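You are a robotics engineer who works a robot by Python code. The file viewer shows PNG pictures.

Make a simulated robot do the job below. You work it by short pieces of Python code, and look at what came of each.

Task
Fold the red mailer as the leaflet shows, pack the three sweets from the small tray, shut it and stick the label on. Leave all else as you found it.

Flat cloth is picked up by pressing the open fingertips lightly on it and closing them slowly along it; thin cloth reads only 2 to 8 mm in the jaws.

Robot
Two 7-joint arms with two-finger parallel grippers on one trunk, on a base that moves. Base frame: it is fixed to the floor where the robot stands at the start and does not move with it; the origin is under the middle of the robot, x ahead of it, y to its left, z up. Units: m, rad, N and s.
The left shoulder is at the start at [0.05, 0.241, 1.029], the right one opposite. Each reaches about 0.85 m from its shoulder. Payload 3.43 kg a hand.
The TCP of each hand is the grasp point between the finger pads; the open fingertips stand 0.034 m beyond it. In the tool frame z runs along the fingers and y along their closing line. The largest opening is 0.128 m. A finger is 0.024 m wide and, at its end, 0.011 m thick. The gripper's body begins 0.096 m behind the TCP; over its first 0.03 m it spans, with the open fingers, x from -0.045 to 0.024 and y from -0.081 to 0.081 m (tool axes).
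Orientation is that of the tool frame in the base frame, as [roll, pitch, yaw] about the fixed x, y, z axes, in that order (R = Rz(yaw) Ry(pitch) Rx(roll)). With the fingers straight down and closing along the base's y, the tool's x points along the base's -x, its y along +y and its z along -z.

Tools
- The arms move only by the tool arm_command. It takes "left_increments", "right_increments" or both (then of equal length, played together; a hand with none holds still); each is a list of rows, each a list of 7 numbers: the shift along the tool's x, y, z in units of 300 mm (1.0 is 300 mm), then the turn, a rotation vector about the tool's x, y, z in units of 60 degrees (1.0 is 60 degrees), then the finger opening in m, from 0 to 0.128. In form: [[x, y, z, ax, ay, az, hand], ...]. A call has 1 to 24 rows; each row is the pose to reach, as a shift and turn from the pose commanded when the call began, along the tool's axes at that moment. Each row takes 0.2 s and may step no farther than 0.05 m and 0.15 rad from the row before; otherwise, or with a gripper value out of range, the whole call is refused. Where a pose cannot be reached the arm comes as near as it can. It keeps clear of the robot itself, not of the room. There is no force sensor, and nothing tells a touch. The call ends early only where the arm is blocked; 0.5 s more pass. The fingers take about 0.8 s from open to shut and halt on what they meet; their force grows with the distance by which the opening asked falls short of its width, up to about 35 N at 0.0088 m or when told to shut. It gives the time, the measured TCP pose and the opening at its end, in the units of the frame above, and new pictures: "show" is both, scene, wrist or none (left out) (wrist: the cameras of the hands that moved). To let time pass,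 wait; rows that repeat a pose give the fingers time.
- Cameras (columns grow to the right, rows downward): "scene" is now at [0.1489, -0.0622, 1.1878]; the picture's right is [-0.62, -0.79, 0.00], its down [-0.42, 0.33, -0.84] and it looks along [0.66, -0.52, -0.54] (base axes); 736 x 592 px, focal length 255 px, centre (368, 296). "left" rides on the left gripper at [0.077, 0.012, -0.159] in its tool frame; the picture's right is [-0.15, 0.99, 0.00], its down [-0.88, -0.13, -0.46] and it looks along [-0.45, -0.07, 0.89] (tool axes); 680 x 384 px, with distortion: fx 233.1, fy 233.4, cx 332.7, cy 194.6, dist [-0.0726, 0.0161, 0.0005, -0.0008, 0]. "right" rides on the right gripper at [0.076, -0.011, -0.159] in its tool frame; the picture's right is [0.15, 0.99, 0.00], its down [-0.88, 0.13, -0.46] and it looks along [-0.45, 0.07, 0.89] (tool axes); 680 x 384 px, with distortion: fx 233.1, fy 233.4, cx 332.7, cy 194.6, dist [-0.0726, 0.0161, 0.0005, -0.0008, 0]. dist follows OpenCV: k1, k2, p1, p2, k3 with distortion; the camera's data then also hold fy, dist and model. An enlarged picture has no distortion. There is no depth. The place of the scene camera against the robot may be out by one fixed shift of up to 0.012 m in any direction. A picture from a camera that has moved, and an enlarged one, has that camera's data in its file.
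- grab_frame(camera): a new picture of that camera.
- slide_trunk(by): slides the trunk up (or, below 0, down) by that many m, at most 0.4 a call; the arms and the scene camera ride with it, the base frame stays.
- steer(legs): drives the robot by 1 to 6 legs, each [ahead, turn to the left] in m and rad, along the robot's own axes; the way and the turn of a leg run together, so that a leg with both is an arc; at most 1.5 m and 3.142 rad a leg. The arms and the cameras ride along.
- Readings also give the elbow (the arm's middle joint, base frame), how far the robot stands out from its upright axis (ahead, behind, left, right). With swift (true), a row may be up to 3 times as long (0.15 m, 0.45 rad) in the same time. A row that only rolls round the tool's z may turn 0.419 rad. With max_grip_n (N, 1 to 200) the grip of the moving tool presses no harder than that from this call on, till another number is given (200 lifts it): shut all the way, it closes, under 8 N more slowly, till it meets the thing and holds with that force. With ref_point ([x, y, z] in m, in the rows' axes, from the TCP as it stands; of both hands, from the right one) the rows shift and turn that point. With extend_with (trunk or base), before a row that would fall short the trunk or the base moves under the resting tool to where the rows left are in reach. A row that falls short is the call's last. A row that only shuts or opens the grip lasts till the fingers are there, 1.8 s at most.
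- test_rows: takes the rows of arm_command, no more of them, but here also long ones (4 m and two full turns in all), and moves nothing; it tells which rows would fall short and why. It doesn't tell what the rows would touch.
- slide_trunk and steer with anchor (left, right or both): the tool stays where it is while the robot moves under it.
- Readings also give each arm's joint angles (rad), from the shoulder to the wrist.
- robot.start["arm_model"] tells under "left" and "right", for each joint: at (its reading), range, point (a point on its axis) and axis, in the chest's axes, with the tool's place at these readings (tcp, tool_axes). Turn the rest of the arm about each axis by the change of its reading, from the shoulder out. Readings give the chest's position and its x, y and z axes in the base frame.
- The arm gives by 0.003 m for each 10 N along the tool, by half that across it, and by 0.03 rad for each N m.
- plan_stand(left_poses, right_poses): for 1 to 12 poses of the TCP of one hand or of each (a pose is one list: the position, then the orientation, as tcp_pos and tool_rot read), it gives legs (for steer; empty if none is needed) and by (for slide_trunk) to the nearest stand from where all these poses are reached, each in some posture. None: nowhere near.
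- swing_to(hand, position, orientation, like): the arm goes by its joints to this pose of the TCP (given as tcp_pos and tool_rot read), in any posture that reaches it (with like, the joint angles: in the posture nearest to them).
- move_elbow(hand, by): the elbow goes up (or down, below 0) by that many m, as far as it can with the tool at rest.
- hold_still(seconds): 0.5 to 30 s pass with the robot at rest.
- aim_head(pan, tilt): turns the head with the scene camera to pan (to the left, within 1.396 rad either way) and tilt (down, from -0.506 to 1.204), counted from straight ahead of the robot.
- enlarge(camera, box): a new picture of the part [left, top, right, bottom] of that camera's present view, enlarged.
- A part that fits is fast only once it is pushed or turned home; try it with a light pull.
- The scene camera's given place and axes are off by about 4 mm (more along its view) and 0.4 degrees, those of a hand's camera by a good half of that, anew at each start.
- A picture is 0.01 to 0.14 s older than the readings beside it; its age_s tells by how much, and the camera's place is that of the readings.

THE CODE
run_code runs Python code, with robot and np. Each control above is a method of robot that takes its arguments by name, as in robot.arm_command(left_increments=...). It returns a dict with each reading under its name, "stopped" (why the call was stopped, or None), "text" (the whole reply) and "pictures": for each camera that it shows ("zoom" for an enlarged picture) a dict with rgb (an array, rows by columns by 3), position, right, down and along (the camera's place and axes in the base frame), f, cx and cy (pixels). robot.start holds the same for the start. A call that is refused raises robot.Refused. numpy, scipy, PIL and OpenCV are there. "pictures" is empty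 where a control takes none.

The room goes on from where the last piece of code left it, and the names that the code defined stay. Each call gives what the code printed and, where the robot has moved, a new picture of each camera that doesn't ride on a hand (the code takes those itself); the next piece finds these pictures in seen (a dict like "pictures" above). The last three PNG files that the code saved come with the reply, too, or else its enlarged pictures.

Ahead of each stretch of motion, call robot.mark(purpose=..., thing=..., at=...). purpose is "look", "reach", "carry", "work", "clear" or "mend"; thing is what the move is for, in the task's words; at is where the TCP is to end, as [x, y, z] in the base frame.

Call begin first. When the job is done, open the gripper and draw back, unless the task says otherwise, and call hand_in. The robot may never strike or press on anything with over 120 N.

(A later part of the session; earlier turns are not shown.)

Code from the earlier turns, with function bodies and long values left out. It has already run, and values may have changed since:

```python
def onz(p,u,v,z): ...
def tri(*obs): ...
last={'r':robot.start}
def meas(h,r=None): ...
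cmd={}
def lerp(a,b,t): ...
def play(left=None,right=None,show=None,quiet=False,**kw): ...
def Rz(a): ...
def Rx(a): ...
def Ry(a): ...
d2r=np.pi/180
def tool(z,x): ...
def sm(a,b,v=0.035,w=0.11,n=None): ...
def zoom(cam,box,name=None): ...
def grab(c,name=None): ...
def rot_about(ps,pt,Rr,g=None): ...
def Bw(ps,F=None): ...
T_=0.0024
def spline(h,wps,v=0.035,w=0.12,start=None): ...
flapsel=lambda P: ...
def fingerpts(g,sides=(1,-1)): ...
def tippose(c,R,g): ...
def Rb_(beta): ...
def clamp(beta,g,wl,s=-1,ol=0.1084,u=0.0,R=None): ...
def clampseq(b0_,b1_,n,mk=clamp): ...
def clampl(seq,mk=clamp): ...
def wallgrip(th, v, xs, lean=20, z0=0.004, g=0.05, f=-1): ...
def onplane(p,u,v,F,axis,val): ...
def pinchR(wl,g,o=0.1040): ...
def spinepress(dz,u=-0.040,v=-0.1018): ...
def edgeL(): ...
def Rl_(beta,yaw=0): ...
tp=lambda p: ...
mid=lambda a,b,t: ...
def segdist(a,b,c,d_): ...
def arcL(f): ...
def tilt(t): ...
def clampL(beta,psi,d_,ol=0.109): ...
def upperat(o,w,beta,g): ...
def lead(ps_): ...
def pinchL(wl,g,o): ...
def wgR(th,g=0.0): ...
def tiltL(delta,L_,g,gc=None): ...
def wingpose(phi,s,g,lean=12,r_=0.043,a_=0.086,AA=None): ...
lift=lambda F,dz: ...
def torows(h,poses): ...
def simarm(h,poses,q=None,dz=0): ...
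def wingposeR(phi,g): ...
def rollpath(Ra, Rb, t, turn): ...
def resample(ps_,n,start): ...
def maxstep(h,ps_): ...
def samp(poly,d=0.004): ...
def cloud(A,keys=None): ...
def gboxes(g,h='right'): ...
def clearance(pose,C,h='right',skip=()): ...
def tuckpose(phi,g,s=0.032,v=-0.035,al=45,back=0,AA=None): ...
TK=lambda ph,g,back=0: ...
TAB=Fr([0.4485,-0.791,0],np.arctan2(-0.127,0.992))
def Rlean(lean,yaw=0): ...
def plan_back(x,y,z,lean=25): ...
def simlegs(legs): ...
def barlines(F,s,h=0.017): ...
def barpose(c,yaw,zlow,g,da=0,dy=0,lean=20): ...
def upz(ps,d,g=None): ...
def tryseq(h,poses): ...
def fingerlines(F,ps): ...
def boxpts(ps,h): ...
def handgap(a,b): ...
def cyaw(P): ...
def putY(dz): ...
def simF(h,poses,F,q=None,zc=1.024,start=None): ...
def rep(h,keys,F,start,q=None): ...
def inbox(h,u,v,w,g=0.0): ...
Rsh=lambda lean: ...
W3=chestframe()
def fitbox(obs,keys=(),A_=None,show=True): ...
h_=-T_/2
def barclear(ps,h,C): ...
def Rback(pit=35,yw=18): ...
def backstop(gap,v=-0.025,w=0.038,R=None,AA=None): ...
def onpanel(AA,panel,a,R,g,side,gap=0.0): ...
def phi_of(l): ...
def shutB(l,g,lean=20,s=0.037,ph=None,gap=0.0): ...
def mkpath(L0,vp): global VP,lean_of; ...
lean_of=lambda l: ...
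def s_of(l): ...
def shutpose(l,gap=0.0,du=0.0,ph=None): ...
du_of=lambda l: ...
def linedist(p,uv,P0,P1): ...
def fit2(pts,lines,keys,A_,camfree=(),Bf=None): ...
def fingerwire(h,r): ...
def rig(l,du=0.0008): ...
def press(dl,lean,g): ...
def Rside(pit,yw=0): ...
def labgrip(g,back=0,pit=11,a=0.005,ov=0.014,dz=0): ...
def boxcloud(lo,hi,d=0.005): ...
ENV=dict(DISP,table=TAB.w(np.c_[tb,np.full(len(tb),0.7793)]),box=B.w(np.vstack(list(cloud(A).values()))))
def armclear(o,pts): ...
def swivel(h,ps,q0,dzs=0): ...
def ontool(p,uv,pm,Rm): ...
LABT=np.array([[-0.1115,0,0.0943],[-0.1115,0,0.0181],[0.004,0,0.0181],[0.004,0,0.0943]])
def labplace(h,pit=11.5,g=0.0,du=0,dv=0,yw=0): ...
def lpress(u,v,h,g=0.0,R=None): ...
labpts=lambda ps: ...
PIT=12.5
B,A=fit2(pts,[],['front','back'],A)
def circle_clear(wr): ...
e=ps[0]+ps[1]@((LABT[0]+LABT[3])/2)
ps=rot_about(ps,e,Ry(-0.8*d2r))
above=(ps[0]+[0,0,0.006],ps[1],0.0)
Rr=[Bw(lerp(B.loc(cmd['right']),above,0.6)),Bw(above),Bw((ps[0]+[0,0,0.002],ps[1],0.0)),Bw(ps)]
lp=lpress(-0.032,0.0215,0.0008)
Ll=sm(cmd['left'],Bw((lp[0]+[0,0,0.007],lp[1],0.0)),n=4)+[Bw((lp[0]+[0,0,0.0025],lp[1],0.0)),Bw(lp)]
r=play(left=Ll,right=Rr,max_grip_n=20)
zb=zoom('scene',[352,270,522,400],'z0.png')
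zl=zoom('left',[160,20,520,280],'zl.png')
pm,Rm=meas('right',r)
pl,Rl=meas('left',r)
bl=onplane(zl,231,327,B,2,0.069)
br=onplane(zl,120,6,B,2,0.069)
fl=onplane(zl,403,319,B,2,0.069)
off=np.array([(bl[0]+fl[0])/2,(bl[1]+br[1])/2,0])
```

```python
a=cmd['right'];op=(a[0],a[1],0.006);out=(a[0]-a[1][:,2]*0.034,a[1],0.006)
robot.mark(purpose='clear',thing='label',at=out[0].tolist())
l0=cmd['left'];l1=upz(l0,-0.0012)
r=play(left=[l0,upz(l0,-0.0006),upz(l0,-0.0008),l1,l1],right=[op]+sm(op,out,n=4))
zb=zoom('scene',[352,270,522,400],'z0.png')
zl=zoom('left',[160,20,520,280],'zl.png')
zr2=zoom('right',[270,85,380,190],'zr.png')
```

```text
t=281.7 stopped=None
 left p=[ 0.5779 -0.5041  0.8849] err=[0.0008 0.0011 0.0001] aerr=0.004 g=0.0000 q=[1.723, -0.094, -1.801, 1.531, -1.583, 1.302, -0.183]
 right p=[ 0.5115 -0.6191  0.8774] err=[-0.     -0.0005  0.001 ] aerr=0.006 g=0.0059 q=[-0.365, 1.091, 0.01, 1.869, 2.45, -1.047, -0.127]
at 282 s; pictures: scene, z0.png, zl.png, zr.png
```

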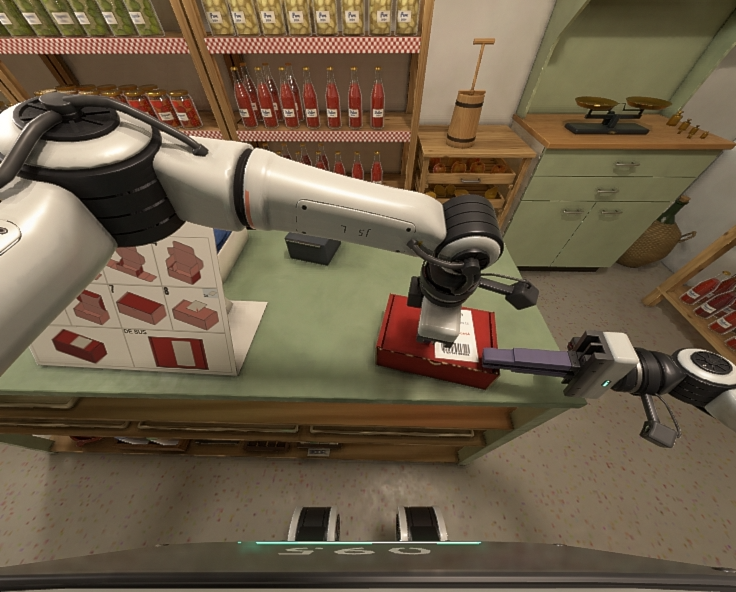

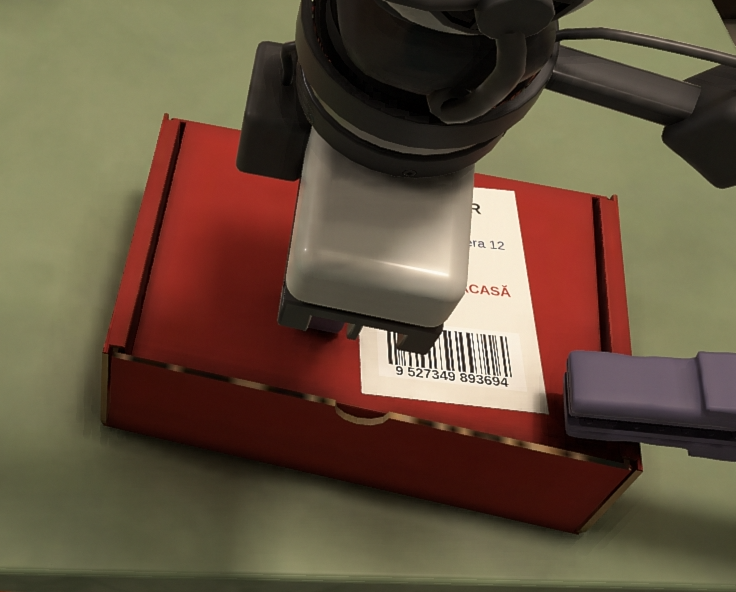

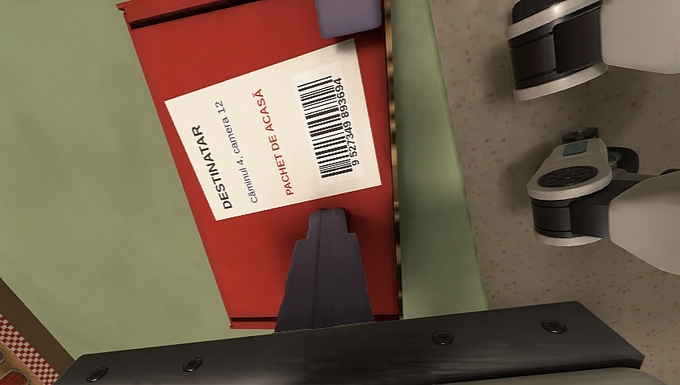

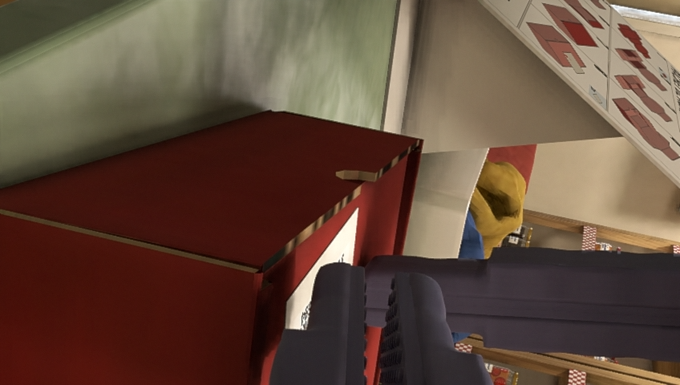

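```python
def labmeas(zl,bl,br,fl,cs):
    bl=onplane(zl,*bl,B,2,0.069);br=onplane(zl,*br,B,2,0.069);fl=onplane(zl,*fl,B,2,0.069)
    off=np.array([(bl[0]+fl[0])/2,(bl[1]+br[1])/2,0])
    P=np.array([onplane(zl,*uv,B,2,w)-off for uv,w in zip(cs,(0.069,0.069,0.067,0.067))])
    d=(P[0]-P[3]+P[1]-P[2])/2;print(P[:,:2].round(4).tolist(),'centre',P.mean(0)[:2].round(4),'yaw',np.degrees(np.arctan2(d[1],d[0])).round(1));return P
P=labmeas(zl,(229,328),(117,6),(403,319),[(217,221),(165,101),(354,40),(381,185)])
print([onplane(zb,*uv,B,2,w).round(4) for uv,w in(((515,191),0.069),((548,413),0.067),((361,393),0.067))])
pl,Rl=meas('left',r);print(B.l((pl+fingerpts(0)@Rl.T))[:,2].min())
z1=zoom('left',[300,110,380,170],'z1.png')
z2=zoom('right',[305,125,350,175],'z2.png')
z3=zoom('scene',[425,340,485,380],'z3.png')
```

```text
[[0.0515, 0.0147], [0.0609, -0.0615], [-0.0526, -0.0738], [-0.0613, 0.0005]] centre [-0.0004 -0.03  ] yaw 6.7
[array([ 0.0595, -0.0618,  0.069 ]), array([-0.0543, -0.074 ,  0.067 ]), array([-0.0637,  0.0011,  0.067 ])]
0.06765852474425238
at 282 s; pictures: z1.png, z2.png, z3.png
```

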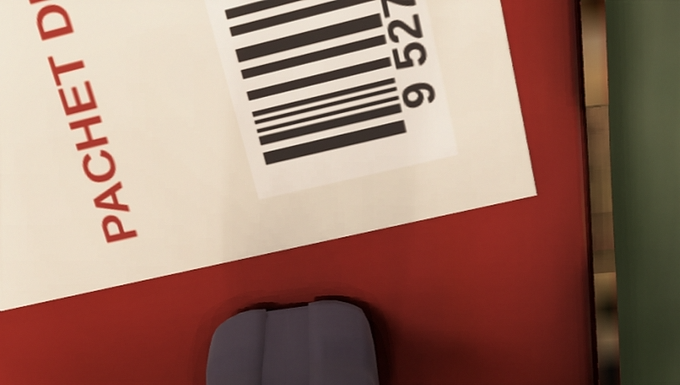

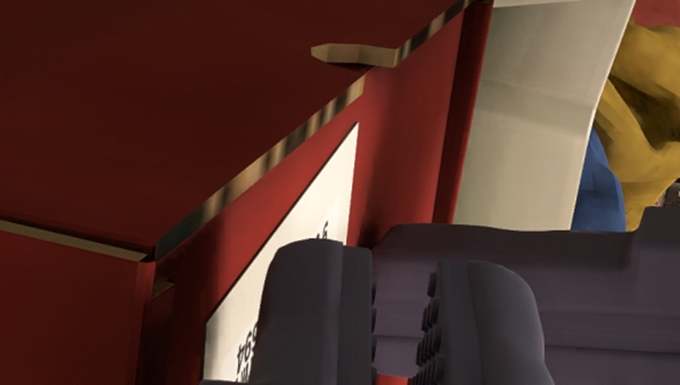

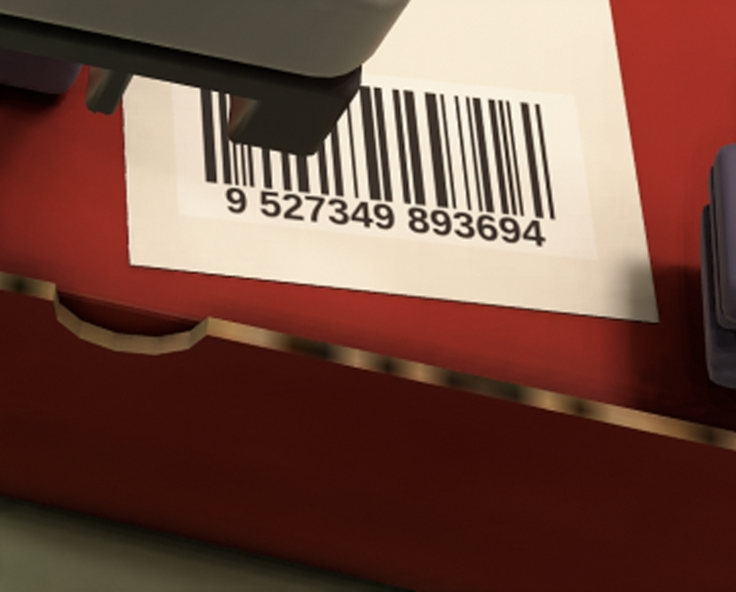

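```python
VT=-0.0195
Rv=Rx(0.4*d2r)@tool([0.017,0,-1],[-1,0,0])
def astride(u,w,g,v=VT,R=None): return tippose([u,v,w],Rv if R is None else R,g)
c0=B.loc(cmd['left']);tg=astride(-0.015,0.074,0.116)
m=(lerp(c0,tg,0.35)[0]+[0,0,0.016],mid(c0,tg,0.3),0.04)
m2=(tg[0]+[0,0,0.008],mid(c0,tg,0.85),0.116)
Ll=spline('left',[Bw(m),Bw(m2),Bw(tg)],v=0.02,w=0.135)
Ll=[upz(cmd['left'],0.007)]+Ll
a=cmd['right'];rout=(a[0]-a[1][:,2]*0.075+[0,0,0.035],a[1],0.06)
Rr=sm(a,rout,n=5);Rr=[(p,R,g if i>1 else 0.006) for i,(p,R,g) in enumerate(Rr)]
n=len(Ll);Rr2=Rr+[Rr[-1]]*(n-len(Rr))
t_=robot.test_rows(left_increments=torows('left',Ll),right_increments=torows('right',Rr2))['text'];print(n,t_,maxstep('left',Ll))
hg=[float(handgap(a_,b_)[0]) for a_,b_ in zip(Ll,Rr2)];cl=[float(clearance(x,{'box':ENV['box']},'left')[0][0]) for x in Ll];print(hg,cl,[float(clearance(x,ENV,'right')[0][0]) for x in Rr])
if 'short' not in t_ and min(hg)>20 and min(cl)>3:
    robot.mark(purpose='mend',thing='label',at=Bw(astride(-0.015,0.066,0.116))[0].tolist())
    r=play(left=Ll,right=Rr,max_grip_n=20)
    zb=zoom('scene',[352,270,522,400],'z0.png')
    zl=zoom('left',[170,60,500,260],'zl.png')
    zr2=zoom('right',[220,70,400,190],'zr.png')
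```

```text
14 every row is in reach (np.float64(0.007000000000000006), 0.1293168292196208)
[89.4, 104.4, 106.4, 98.6, 97.9, 99.8, 98.1, 87.4, 77.3, 67.8, 59.3, 49.0, 42.8, 40.7] [6.8, 2.2, 6.4, 10.7, 15.3, 14.8, 14.2, 13.7, 13.4, 13.4, 13.5, 12.9, 9.3, 6.3] [11.6, 21.8, 27.2, 44.9, 55.9]
at 282 s; pictures: scene
```

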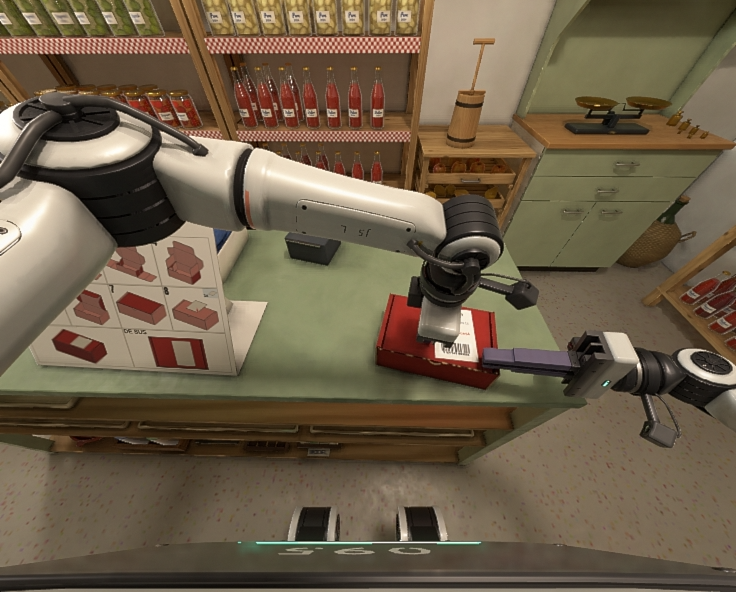

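```python
up0=upz(cmd['left'],0.008)
Ll=[up0]+spline('left',[Bw(m),Bw(m2),Bw(tg)],v=0.02,w=0.135,start=up0)
n=len(Ll);Rr2=Rr+[Rr[-1]]*(n-len(Rr))
t_=robot.test_rows(left_increments=torows('left',Ll),right_increments=torows('right',Rr2))['text'];print(n,t_,maxstep('left',Ll))
hg=[float(handgap(a_,b_)[0]) for a_,b_ in zip(Ll,Rr2)];cl=[float(clearance(x,{'box':ENV['box']},'left')[0][0]) for x in Ll];print(min(hg),min(cl))
if 'short' not in t_ and min(hg)>20 and min(cl)>3:
    robot.mark(purpose='mend',thing='label',at=Bw(astride(-0.015,0.066,0.116))[0].tolist())
    r=play(left=Ll,right=Rr,max_grip_n=20)
    zb=zoom('scene',[352,270,522,400],'z0.png')
    zl=zoom('left',[170,60,500,260],'zl.png')
    zr2=zoom('right',[220,70,400,190],'zr.png')
```

```text
14 every row is in reach (np.float64(0.008000000000000007), 0.1293168292196208)
40.7 6.3
t=285.0 stopped=None
 left p=[ 0.5819 -0.5496  0.8924] err=[0.0005 0.001  0.0014] aerr=0.007 g=0.1163 q=[1.637, -0.283, -1.71, 1.122, -1.463, 1.45, -1.99]
 right p=[ 0.4885 -0.6875  0.9289] err=[0.0013 0.0001 0.0012] aerr=0.000 g=0.0596 q=[-0.607, 1.098, 0.431, 1.826, 2.513, -1.283, -0.066]
at 285 s; pictures: scene, z0.png, zl.png, zr.png
```

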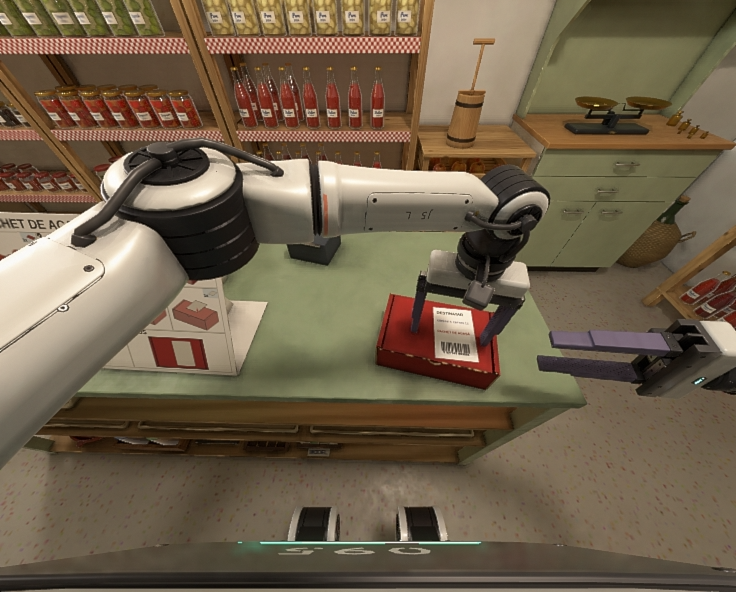

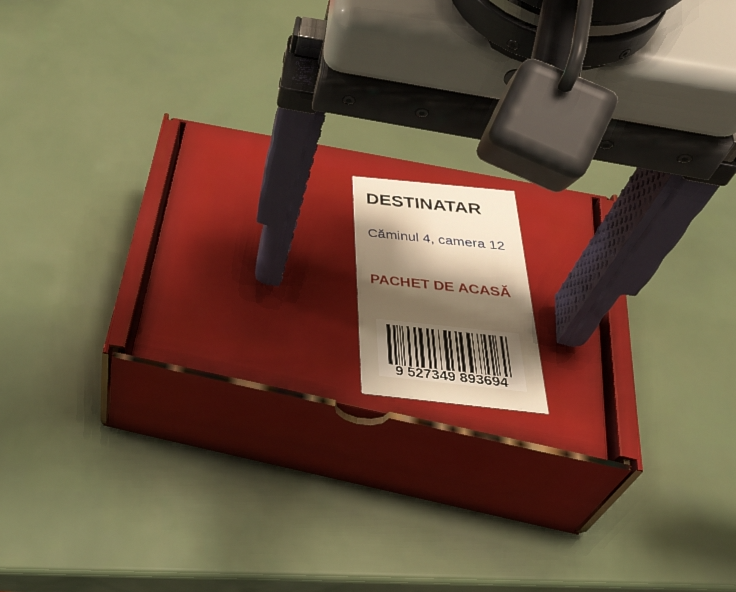

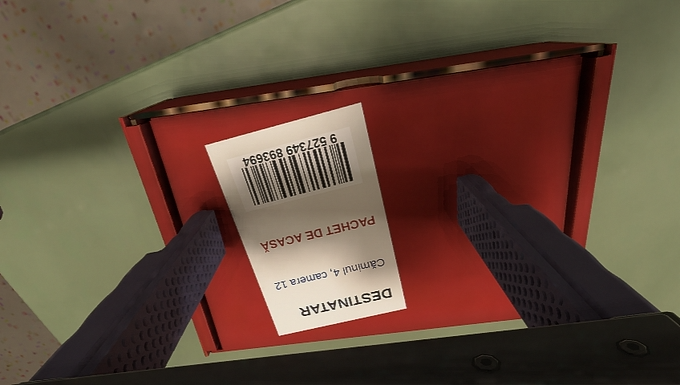

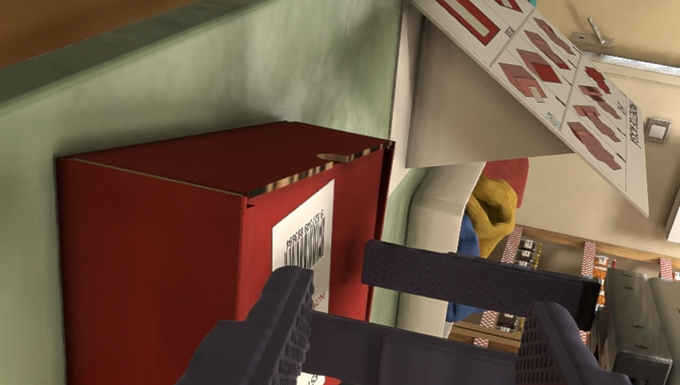

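```python
def tipw(r):
    pl,Rl=meas('left',r);g=r['left_gripper_width']
    return np.array([B.l(pl+Rl@[sx*0.012,sy*g/2,0.034]) for sy in(-1,1) for sx in(1,-1)]).round(4)
print(tipw(r))
r=play(left=sm(cmd['left'],Bw(astride(-0.015,0.0642,0.116,v=VT-0.0005)),n=3),max_grip_n=20)
print(tipw(r))
z1=zoom('scene',[455,325,505,365],'z1.png')
z2=zoom('left',[245,135,315,190],'z2.png')
```

```text
[[-0.0269 -0.0767  0.0752]
 [-0.003  -0.0767  0.0756]
 [-0.0268  0.0396  0.0752]
 [-0.0028  0.0396  0.0757]]
t=285.7 stopped=None
 left p=[ 0.5805 -0.5511  0.8826] err=[-0.0007  0.      0.0014] aerr=0.005 g=0.1162 q=[1.623, -0.286, -1.723, 1.119, -1.471, 1.436, -1.986]
 right p=[ 0.4884 -0.6874  0.929 ] err=[0.0012 0.0002 0.0013] aerr=0.000 g=0.0596 q=[-0.607, 1.098, 0.431, 1.826, 2.513, -1.283, -0.066]
[[-0.0276 -0.0785  0.0652]
 [-0.0036 -0.0785  0.0657]
 [-0.0276  0.0377  0.0655]
 [-0.0036  0.0377  0.066 ]]
at 286 s; pictures: scene, z1.png, z2.png
```

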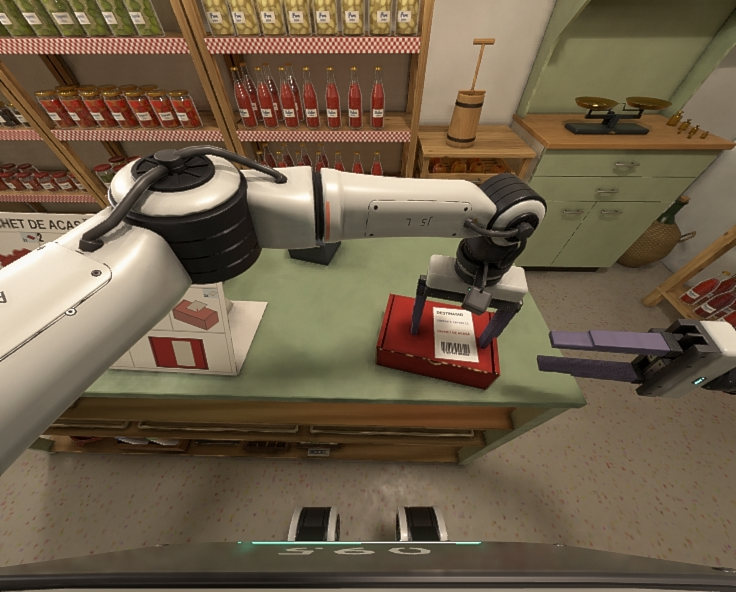

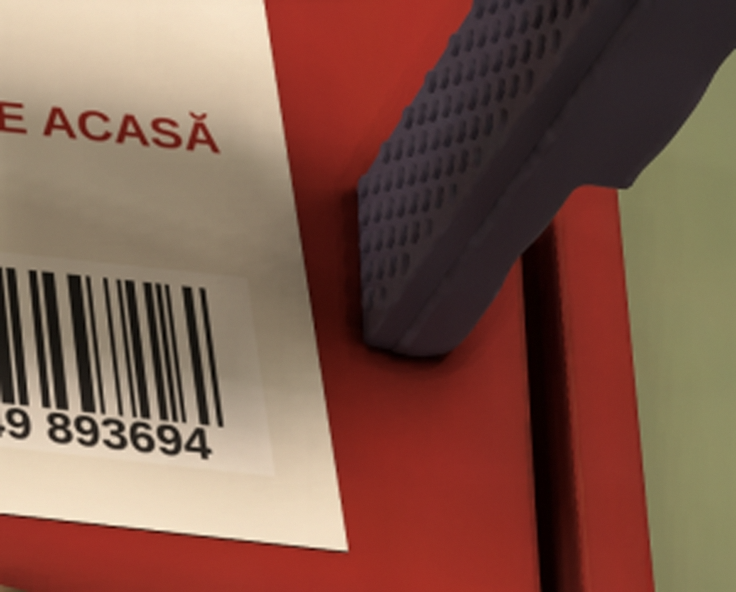

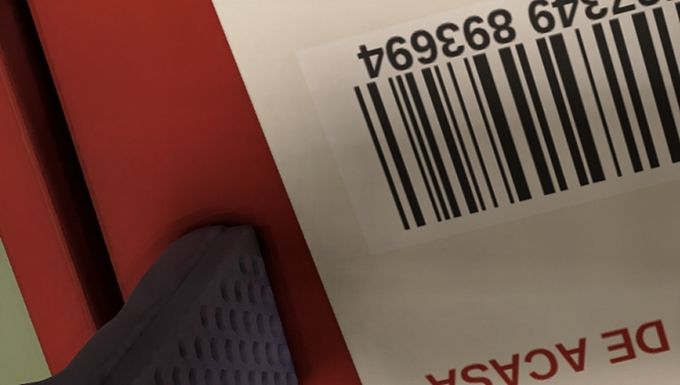

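```python
w_=0.0626
rows=[Bw(astride(-0.015,w_,0.116,v=VT))]+[Bw(astride(-0.015,w_,g,v=VT)) for g in(0.108,0.101,0.095,0.089,0.083,0.078)]
r=play(left=rows,max_grip_n=20)
print(tipw(r))
zb=zoom('scene',[352,270,522,400],'z0.png')
zl=zoom('left',[170,60,500,260],'zl.png')
```

```text
t=288.5 stopped=None
 left p=[ 0.5819 -0.5525  0.8832] err=[ 0.0005 -0.0019  0.0036] aerr=0.014 g=0.0776 q=[1.62, -0.286, -1.719, 1.114, -1.47, 1.435, -1.997]
 right p=[ 0.4881 -0.6875  0.929 ] err=[0.0009 0.0001 0.0013] aerr=0.000 g=0.0596 q=[-0.607, 1.098, 0.431, 1.826, 2.513, -1.283, -0.066]
[[-0.0261 -0.0602  0.0662]
 [-0.0021 -0.0604  0.0666]
 [-0.0257  0.0174  0.0658]
 [-0.0017  0.0172  0.0662]]
at 289 s; pictures: scene, z0.png, zl.png
```

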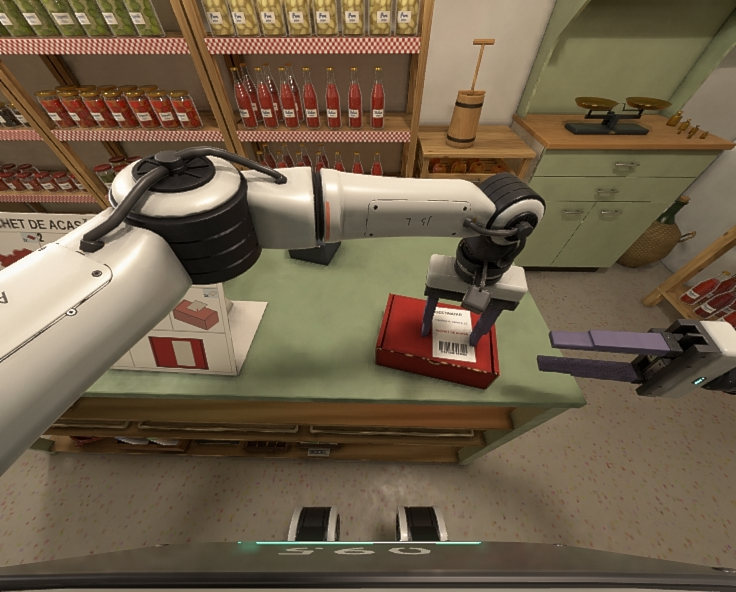

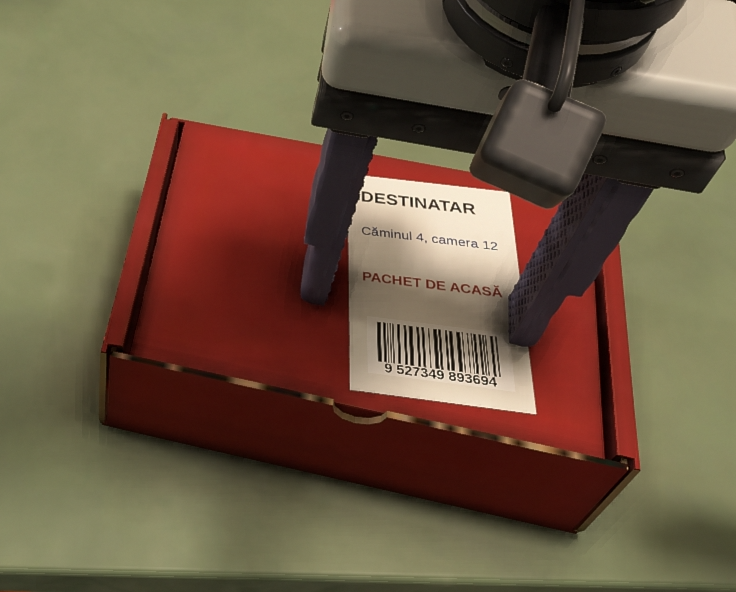

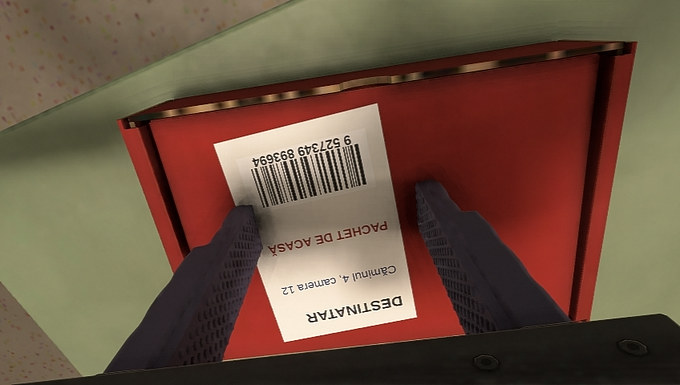

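```python
pts=[(zb,(114,354),'front',-.137,.1045,h_),(zb,(626,465),'front',-.137,-.1045,h_),(zb,(103,424),'base',-.070,.1084,-0.002),(zb,(576,532),'base',-.070,-.1084,-0.002),(zb,(170,117),'back',.138,.1045,h_),(zb,(186,121),'lid',.138,.0965,-T_)]
B2,A2=fit2(pts,[],['front'],A)
print([onplane(zb,*uv,B2,2,w).round(4) for uv,w in(((509,193),0.069),((536,414),0.0655),((350,389),0.0655))])
fl=onplane(zl,637,43,B2,2,0.069);fr=onplane(zl,118,121,B2,2,0.069);print(fl.round(4),fr.round(4))
off=(fl+fr)/2-[-0.070,0,0.069];
P=np.array([onplane(zl,*uv,B2,2,w)-off for uv,w in(((416,317),0.069),((283,342),0.069),((214,143),0.0655),((376,103),0.0655))]);d=(P[0]-P[3]+P[1]-P[2])/2
print(P[:,:2].round(4).tolist(),'centre',P.mean(0)[:2].round(4),'yaw',np.degrees(np.arctan2(d[1],d[0])).round(1))
z1=zoom('scene',[445,325,495,365],'z1.png')
z2=zoom('left',[260,135,330,190],'z2.png')
zr2=zoom('right',[280,105,360,185],'zr.png')
```

```text
du,dv mm [0.4 1.1] dyaw 0.23 {'front': 88.9} cam [] [-1. -0.  0. -0. -2. -1.  1. -1.  1.  2.  1. -0.]
[array([ 0.057 , -0.0605,  0.069 ]), array([-0.0558, -0.0707,  0.0655]), array([-0.0626,  0.0046,  0.0655])]
[-0.0746  0.1073  0.069 ] [-0.0756 -0.1103  0.069 ]
[[0.052, 0.0142], [0.059, -0.0617], [-0.0547, -0.0709], [-0.0613, 0.0037]] centre [-0.0012 -0.0286] yaw 5.0
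at 289 s; pictures: z1.png, z2.png, zr.png
```

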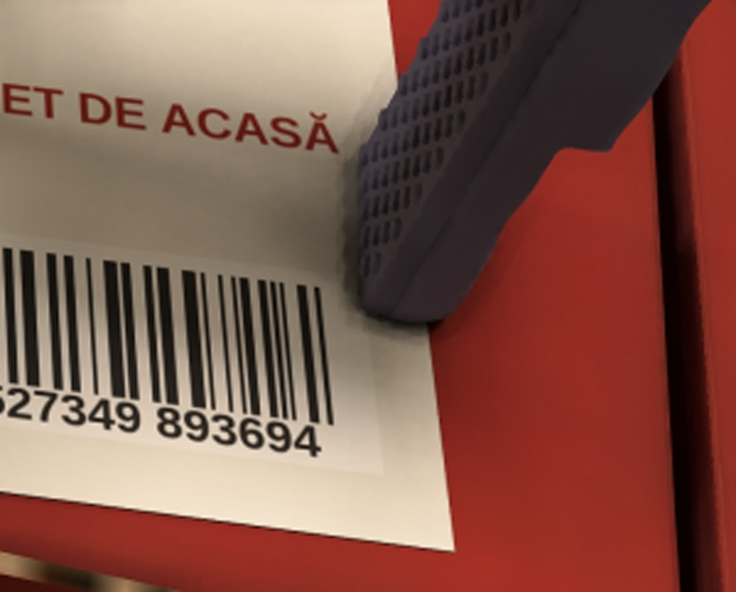

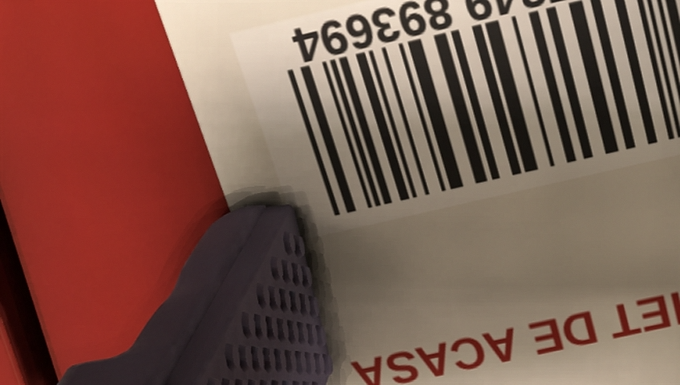

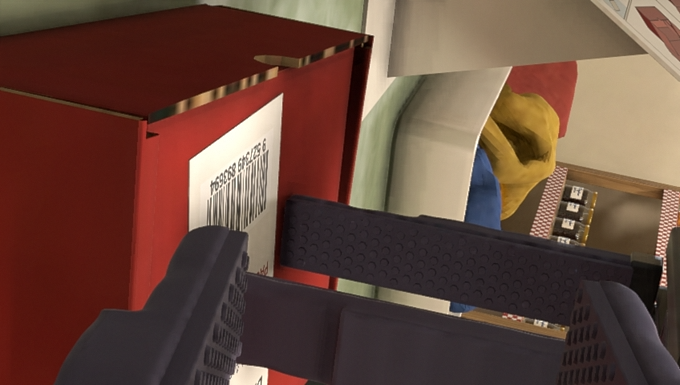

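```python
B=B2;A=dict(A2)
Rd=Rz(5*d2r)@tool([0.026,0,-1],[-1,0,0])
def dab(a_,dw,g=0.04):
    u=-0.0012+a_*np.cos(5*d2r);v=-0.0286+a_*np.sin(5*d2r);return Bw(tippose([u,v,0.0668+0.029*u+dw],Rd,g))
c=cmd['left'];rows=[upz(c,0.009),(upz(c,0.011)[0],c[1],0.05)]
m_=lerp(rows[-1],dab(-0.038,0.006),0.6);rows+=[(m_[0],m_[1],0.04),dab(-0.038,0.005)]
for i,a_ in enumerate((-0.038,0.0,0.038)):
    rows+=[dab(a_,-0.001),dab(a_,-0.0042),dab(a_,-0.0044),dab(a_,-0.0044)]
    if i<2: rows+=[dab(a_,0.004),dab(a_+0.019,0.007),dab(a_+0.038,0.004)]
print(len(rows),maxstep('left',rows))
t_=robot.test_rows(left_increments=torows('left',rows))['text'];print(t_)
if 'short' not in t_:
    robot.mark(purpose='work',thing='label',at=rows[-1][0].tolist())
    r=play(left=rows,max_grip_n=20)
    print(tipw(r))
    zb=zoom('scene',[352,270,522,400],'z0.png')
    zl=zoom('left',[170,20,500,230],'zl.png')
```

```text
22 (np.float64(0.01932859835790482), 0.05513336413497389)
left hand would fall short: row 11, 12, 13, 14, 15, 16, 17, 18, 19, 20, 21, 22 (row 11: the arm would meet the robot's body; short by 0.013 m and 0.0 rad; no clear posture reaches the last pose from here; it does with the tool turned by [-0.262, 0.07, 0.0] rad about the base axes; with extend_with the robot looks for a place from which the rows are in reach)
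at 289 s; pictures: scene
```

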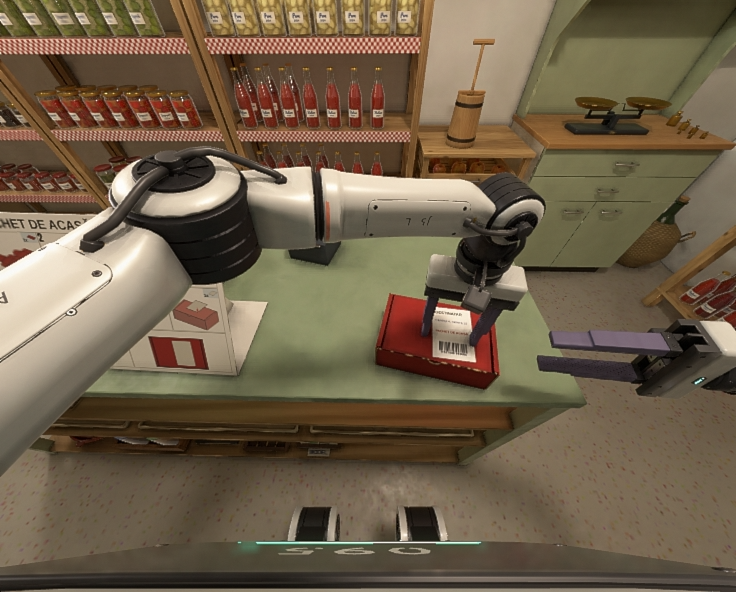

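```python
def dab(a_,dw,lean,g=0.04):
    u=-0.0012+a_*np.cos(5*d2r);v=-0.0286+a_*np.sin(5*d2r);R=Rlean(lean,5)
    return Bw((np.array([u,v,0.0668+0.029*u+dw])-R@[0.012,0,0.034],R,g))
D=((-0.042,6),(0.0,12),(0.040,18))
rows=[upz(c,0.009),(upz(c,0.011)[0],c[1],0.05)]
m_=lerp(rows[-1],dab(D[0][0],0.006,D[0][1]),0.6);rows+=[(m_[0],m_[1],0.04),dab(D[0][0],0.005,D[0][1])]
for i,(a_,ln) in enumerate(D):
    rows+=[dab(a_,-0.001,ln),dab(a_,-0.0040,ln),dab(a_,-0.0042,ln),dab(a_,-0.0042,ln)]
    if i<2: rows+=[dab(a_,0.004,ln),dab((a_+D[i+1][0])/2,0.007,ln+3),dab(D[i+1][0],0.004,D[i+1][1])]
print(len(rows),maxstep('left',rows))
t_=robot.test_rows(left_increments=torows('left',rows))['text'];print(t_)
if 'short' not in t_:
    robot.mark(purpose='work',thing='label',at=rows[-1][0].tolist())
    r=play(left=rows,max_grip_n=20)
    print(tipw(r))
    zb=zoom('scene',[352,270,522,400],'z0.png')
    zl=zoom('left',[170,20,500,230],'zl.png')
```

```text
22 (np.float64(0.019565851131993873), 0.07590000841917768)
every row is in reach
t=293.0 stopped=None
 left p=[ 0.6331 -0.5722  0.8869] err=[0.0008 0.0012 0.0041] aerr=0.004 g=0.0399 q=[1.656, -0.305, -1.782, 1.152, -1.71, 1.307, -1.785]
 right p=[ 0.4882 -0.6873  0.9291] err=[0.001  0.0003 0.0014] aerr=0.000 g=0.0596 q=[-0.609, 1.098, 0.436, 1.827, 2.515, -1.283, -0.063]
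[[ 0.0409 -0.0437  0.0679]
 [ 0.0636 -0.0416  0.0754]
 [ 0.0373 -0.0039  0.0678]
 [ 0.06   -0.0019  0.0753]]
at 293 s; pictures: scene, z0.png, zl.png
```

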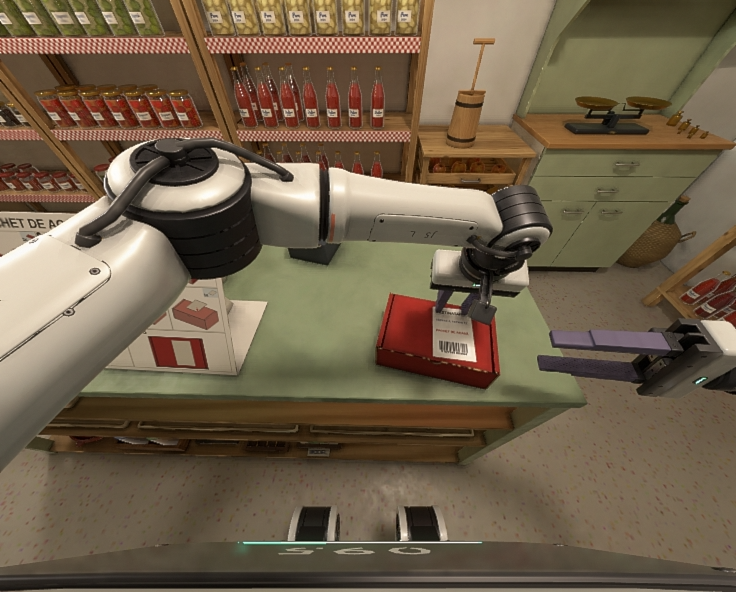

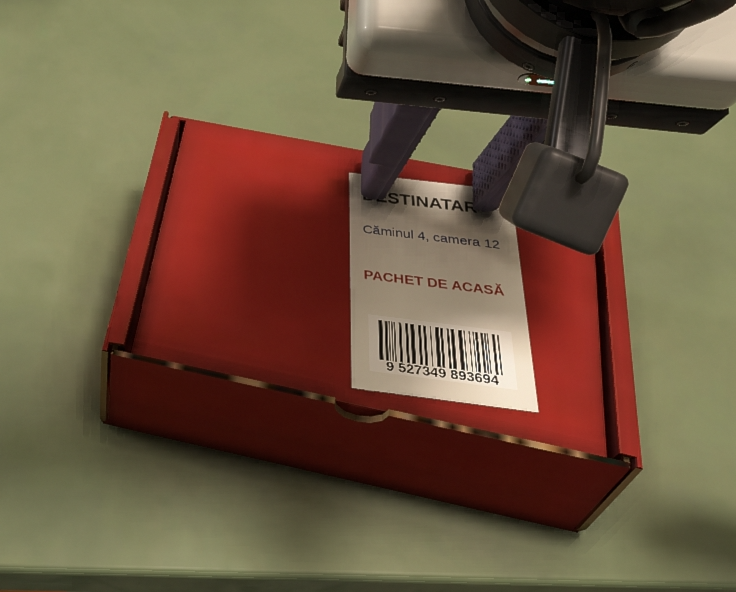

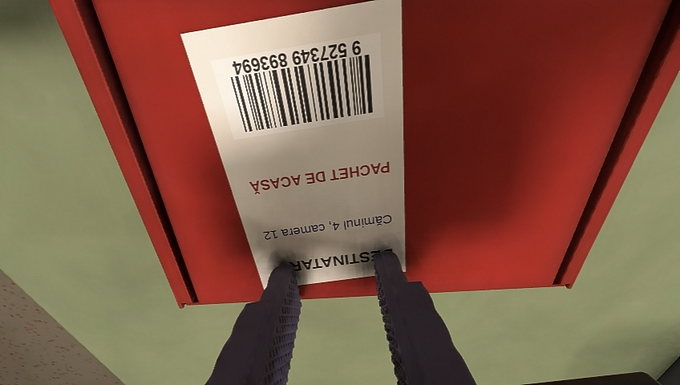

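```python
c=cmd['left'];k1=(upz(c,0.035)[0]+B.R@[-0.012,0.004,0],c[1],0.05)
k2=W3.pose(np.array([0.345,0.10,1.03]),Rlean(19),0.08)
rows=[(upz(c,0.008)[0],c[1],0.04)]+spline('left',[k1,k2],v=0.035,w=0.1,start=upz(c,0.008))
t_=robot.test_rows(left_increments=torows('left',rows))['text'];print(len(rows),t_)
if 'short' not in t_:
    robot.mark(purpose='clear',thing='shut and labelled mailer',at=k2[0].tolist())
    r=play(left=rows,max_grip_n=200)
    zb=zoom('scene',[352,270,522,400],'z0.png')
    zr2=zoom('right',[220,70,400,190],'zr.png')
    grab('left','l.png')
```

```text
12 every row is in reach
t=296.5 stopped=None
 left p=[ 0.5377 -0.2863  1.0311] err=[0.0001 0.0018 0.0011] aerr=0.006 g=0.0804 q=[1.981, 0.606, -1.511, 2.314, -1.457, 1.606, -1.428]
 right p=[ 0.4885 -0.6874  0.9289] err=[0.0013 0.0002 0.0012] aerr=0.000 g=0.0596 q=[-0.609, 1.098, 0.435, 1.827, 2.515, -1.283, -0.065]
at 297 s; pictures: scene, z0.png, zr.png, l.png
```

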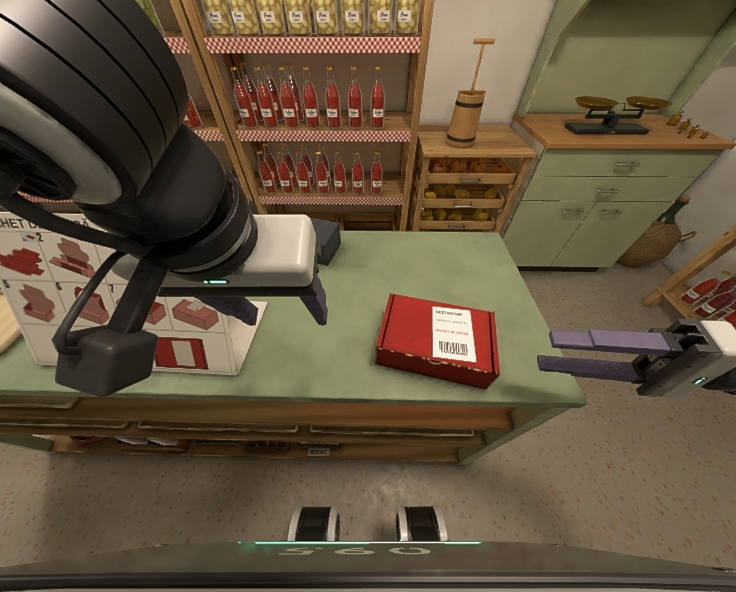

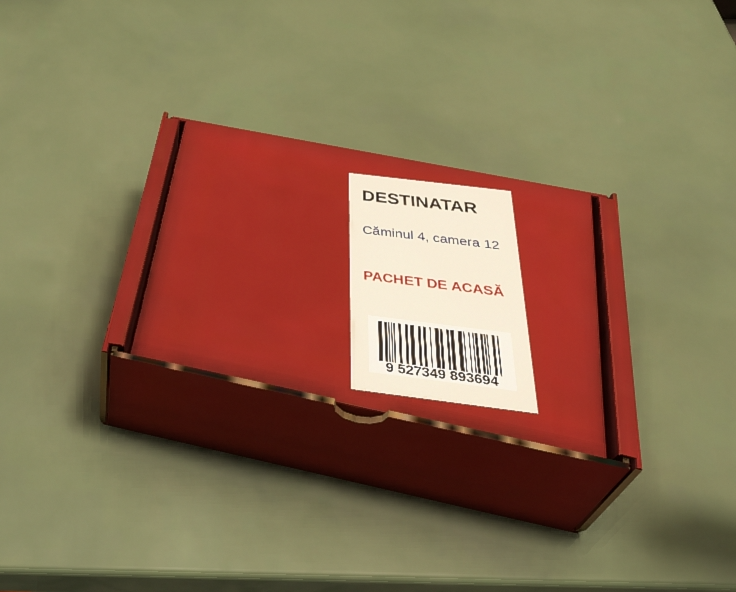

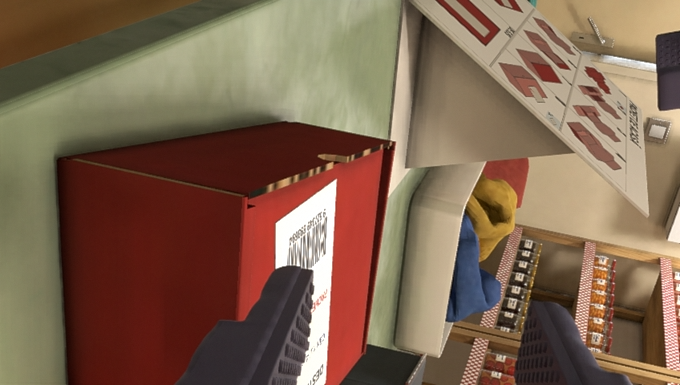

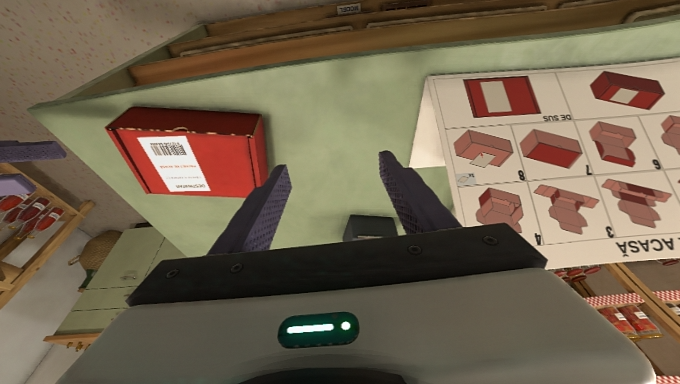

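```python
pts=[(zb,(114,353),'front',-.137,.1045,h_),(zb,(628,465),'front',-.137,-.1045,h_),(zb,(104,423),'base',-.070,.1084,-0.002),(zb,(578,532),'base',-.070,-.1084,-0.002),(zb,(170,116),'back',.138,.1045,h_),(zb,(186,120),'lid',.138,.0965,-T_),(zb,(611,196),'back',.138,-.1045,h_)]
B2,A2=fit2(pts,[],['front','back'],A)
P=np.array([onplane(zb,*uv,B2,2,w) for uv,w in(((349,173),0.0685),((511,191),0.0685),((538,413),0.0655),((351,389),0.0655))]);d=(P[0]-P[3]+P[1]-P[2])/2
print(P[:,:2].round(4).tolist(),'centre',P.mean(0)[:2].round(4),'yaw',np.degrees(np.arctan2(d[1],d[0])).round(1))
sc=grab('scene')
print('leaflet corner',onz(sc,236,376,0.7815).round(3),'was (0.576,-0.127); dispenser corner',TAB.l(onz(sc,326,265,0.7805)).round(3),'was (0.373,0.529)')
for h in('left','right'):
    p_,R_=meas(h,last['r']);print(h,clearance((p_,R_,last['r'][h+'_gripper_width']),{'box':B2.w(np.vstack(list(cloud(A2).values())))},h)[0])
```

```text
du,dv mm [ 0.  -0.5] dyaw -0.14 {'front': 89.1, 'back': 92.1} cam [] [ 0. -0.  0.  0. -2. -0.  1. -0.  3.  2.  3. -1. -5.  1.]
[[0.0512, 0.0152], [0.0586, -0.0605], [-0.0552, -0.0707], [-0.0627, 0.0048]] centre [-0.002  -0.0278] yaw 5.2
leaflet corner [ 0.578 -0.131  0.782] was (0.576,-0.127); dispenser corner [0.377 0.535 0.78 ] was (0.373,0.529)
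left (np.float64(166.4), 'box', 'f-1')
right (np.float64(56.5), 'box', 'f-1')
at 297 s; pictures: none, as the robot has not moved
```

Request:
hand_in()

```text
Handed in.
```

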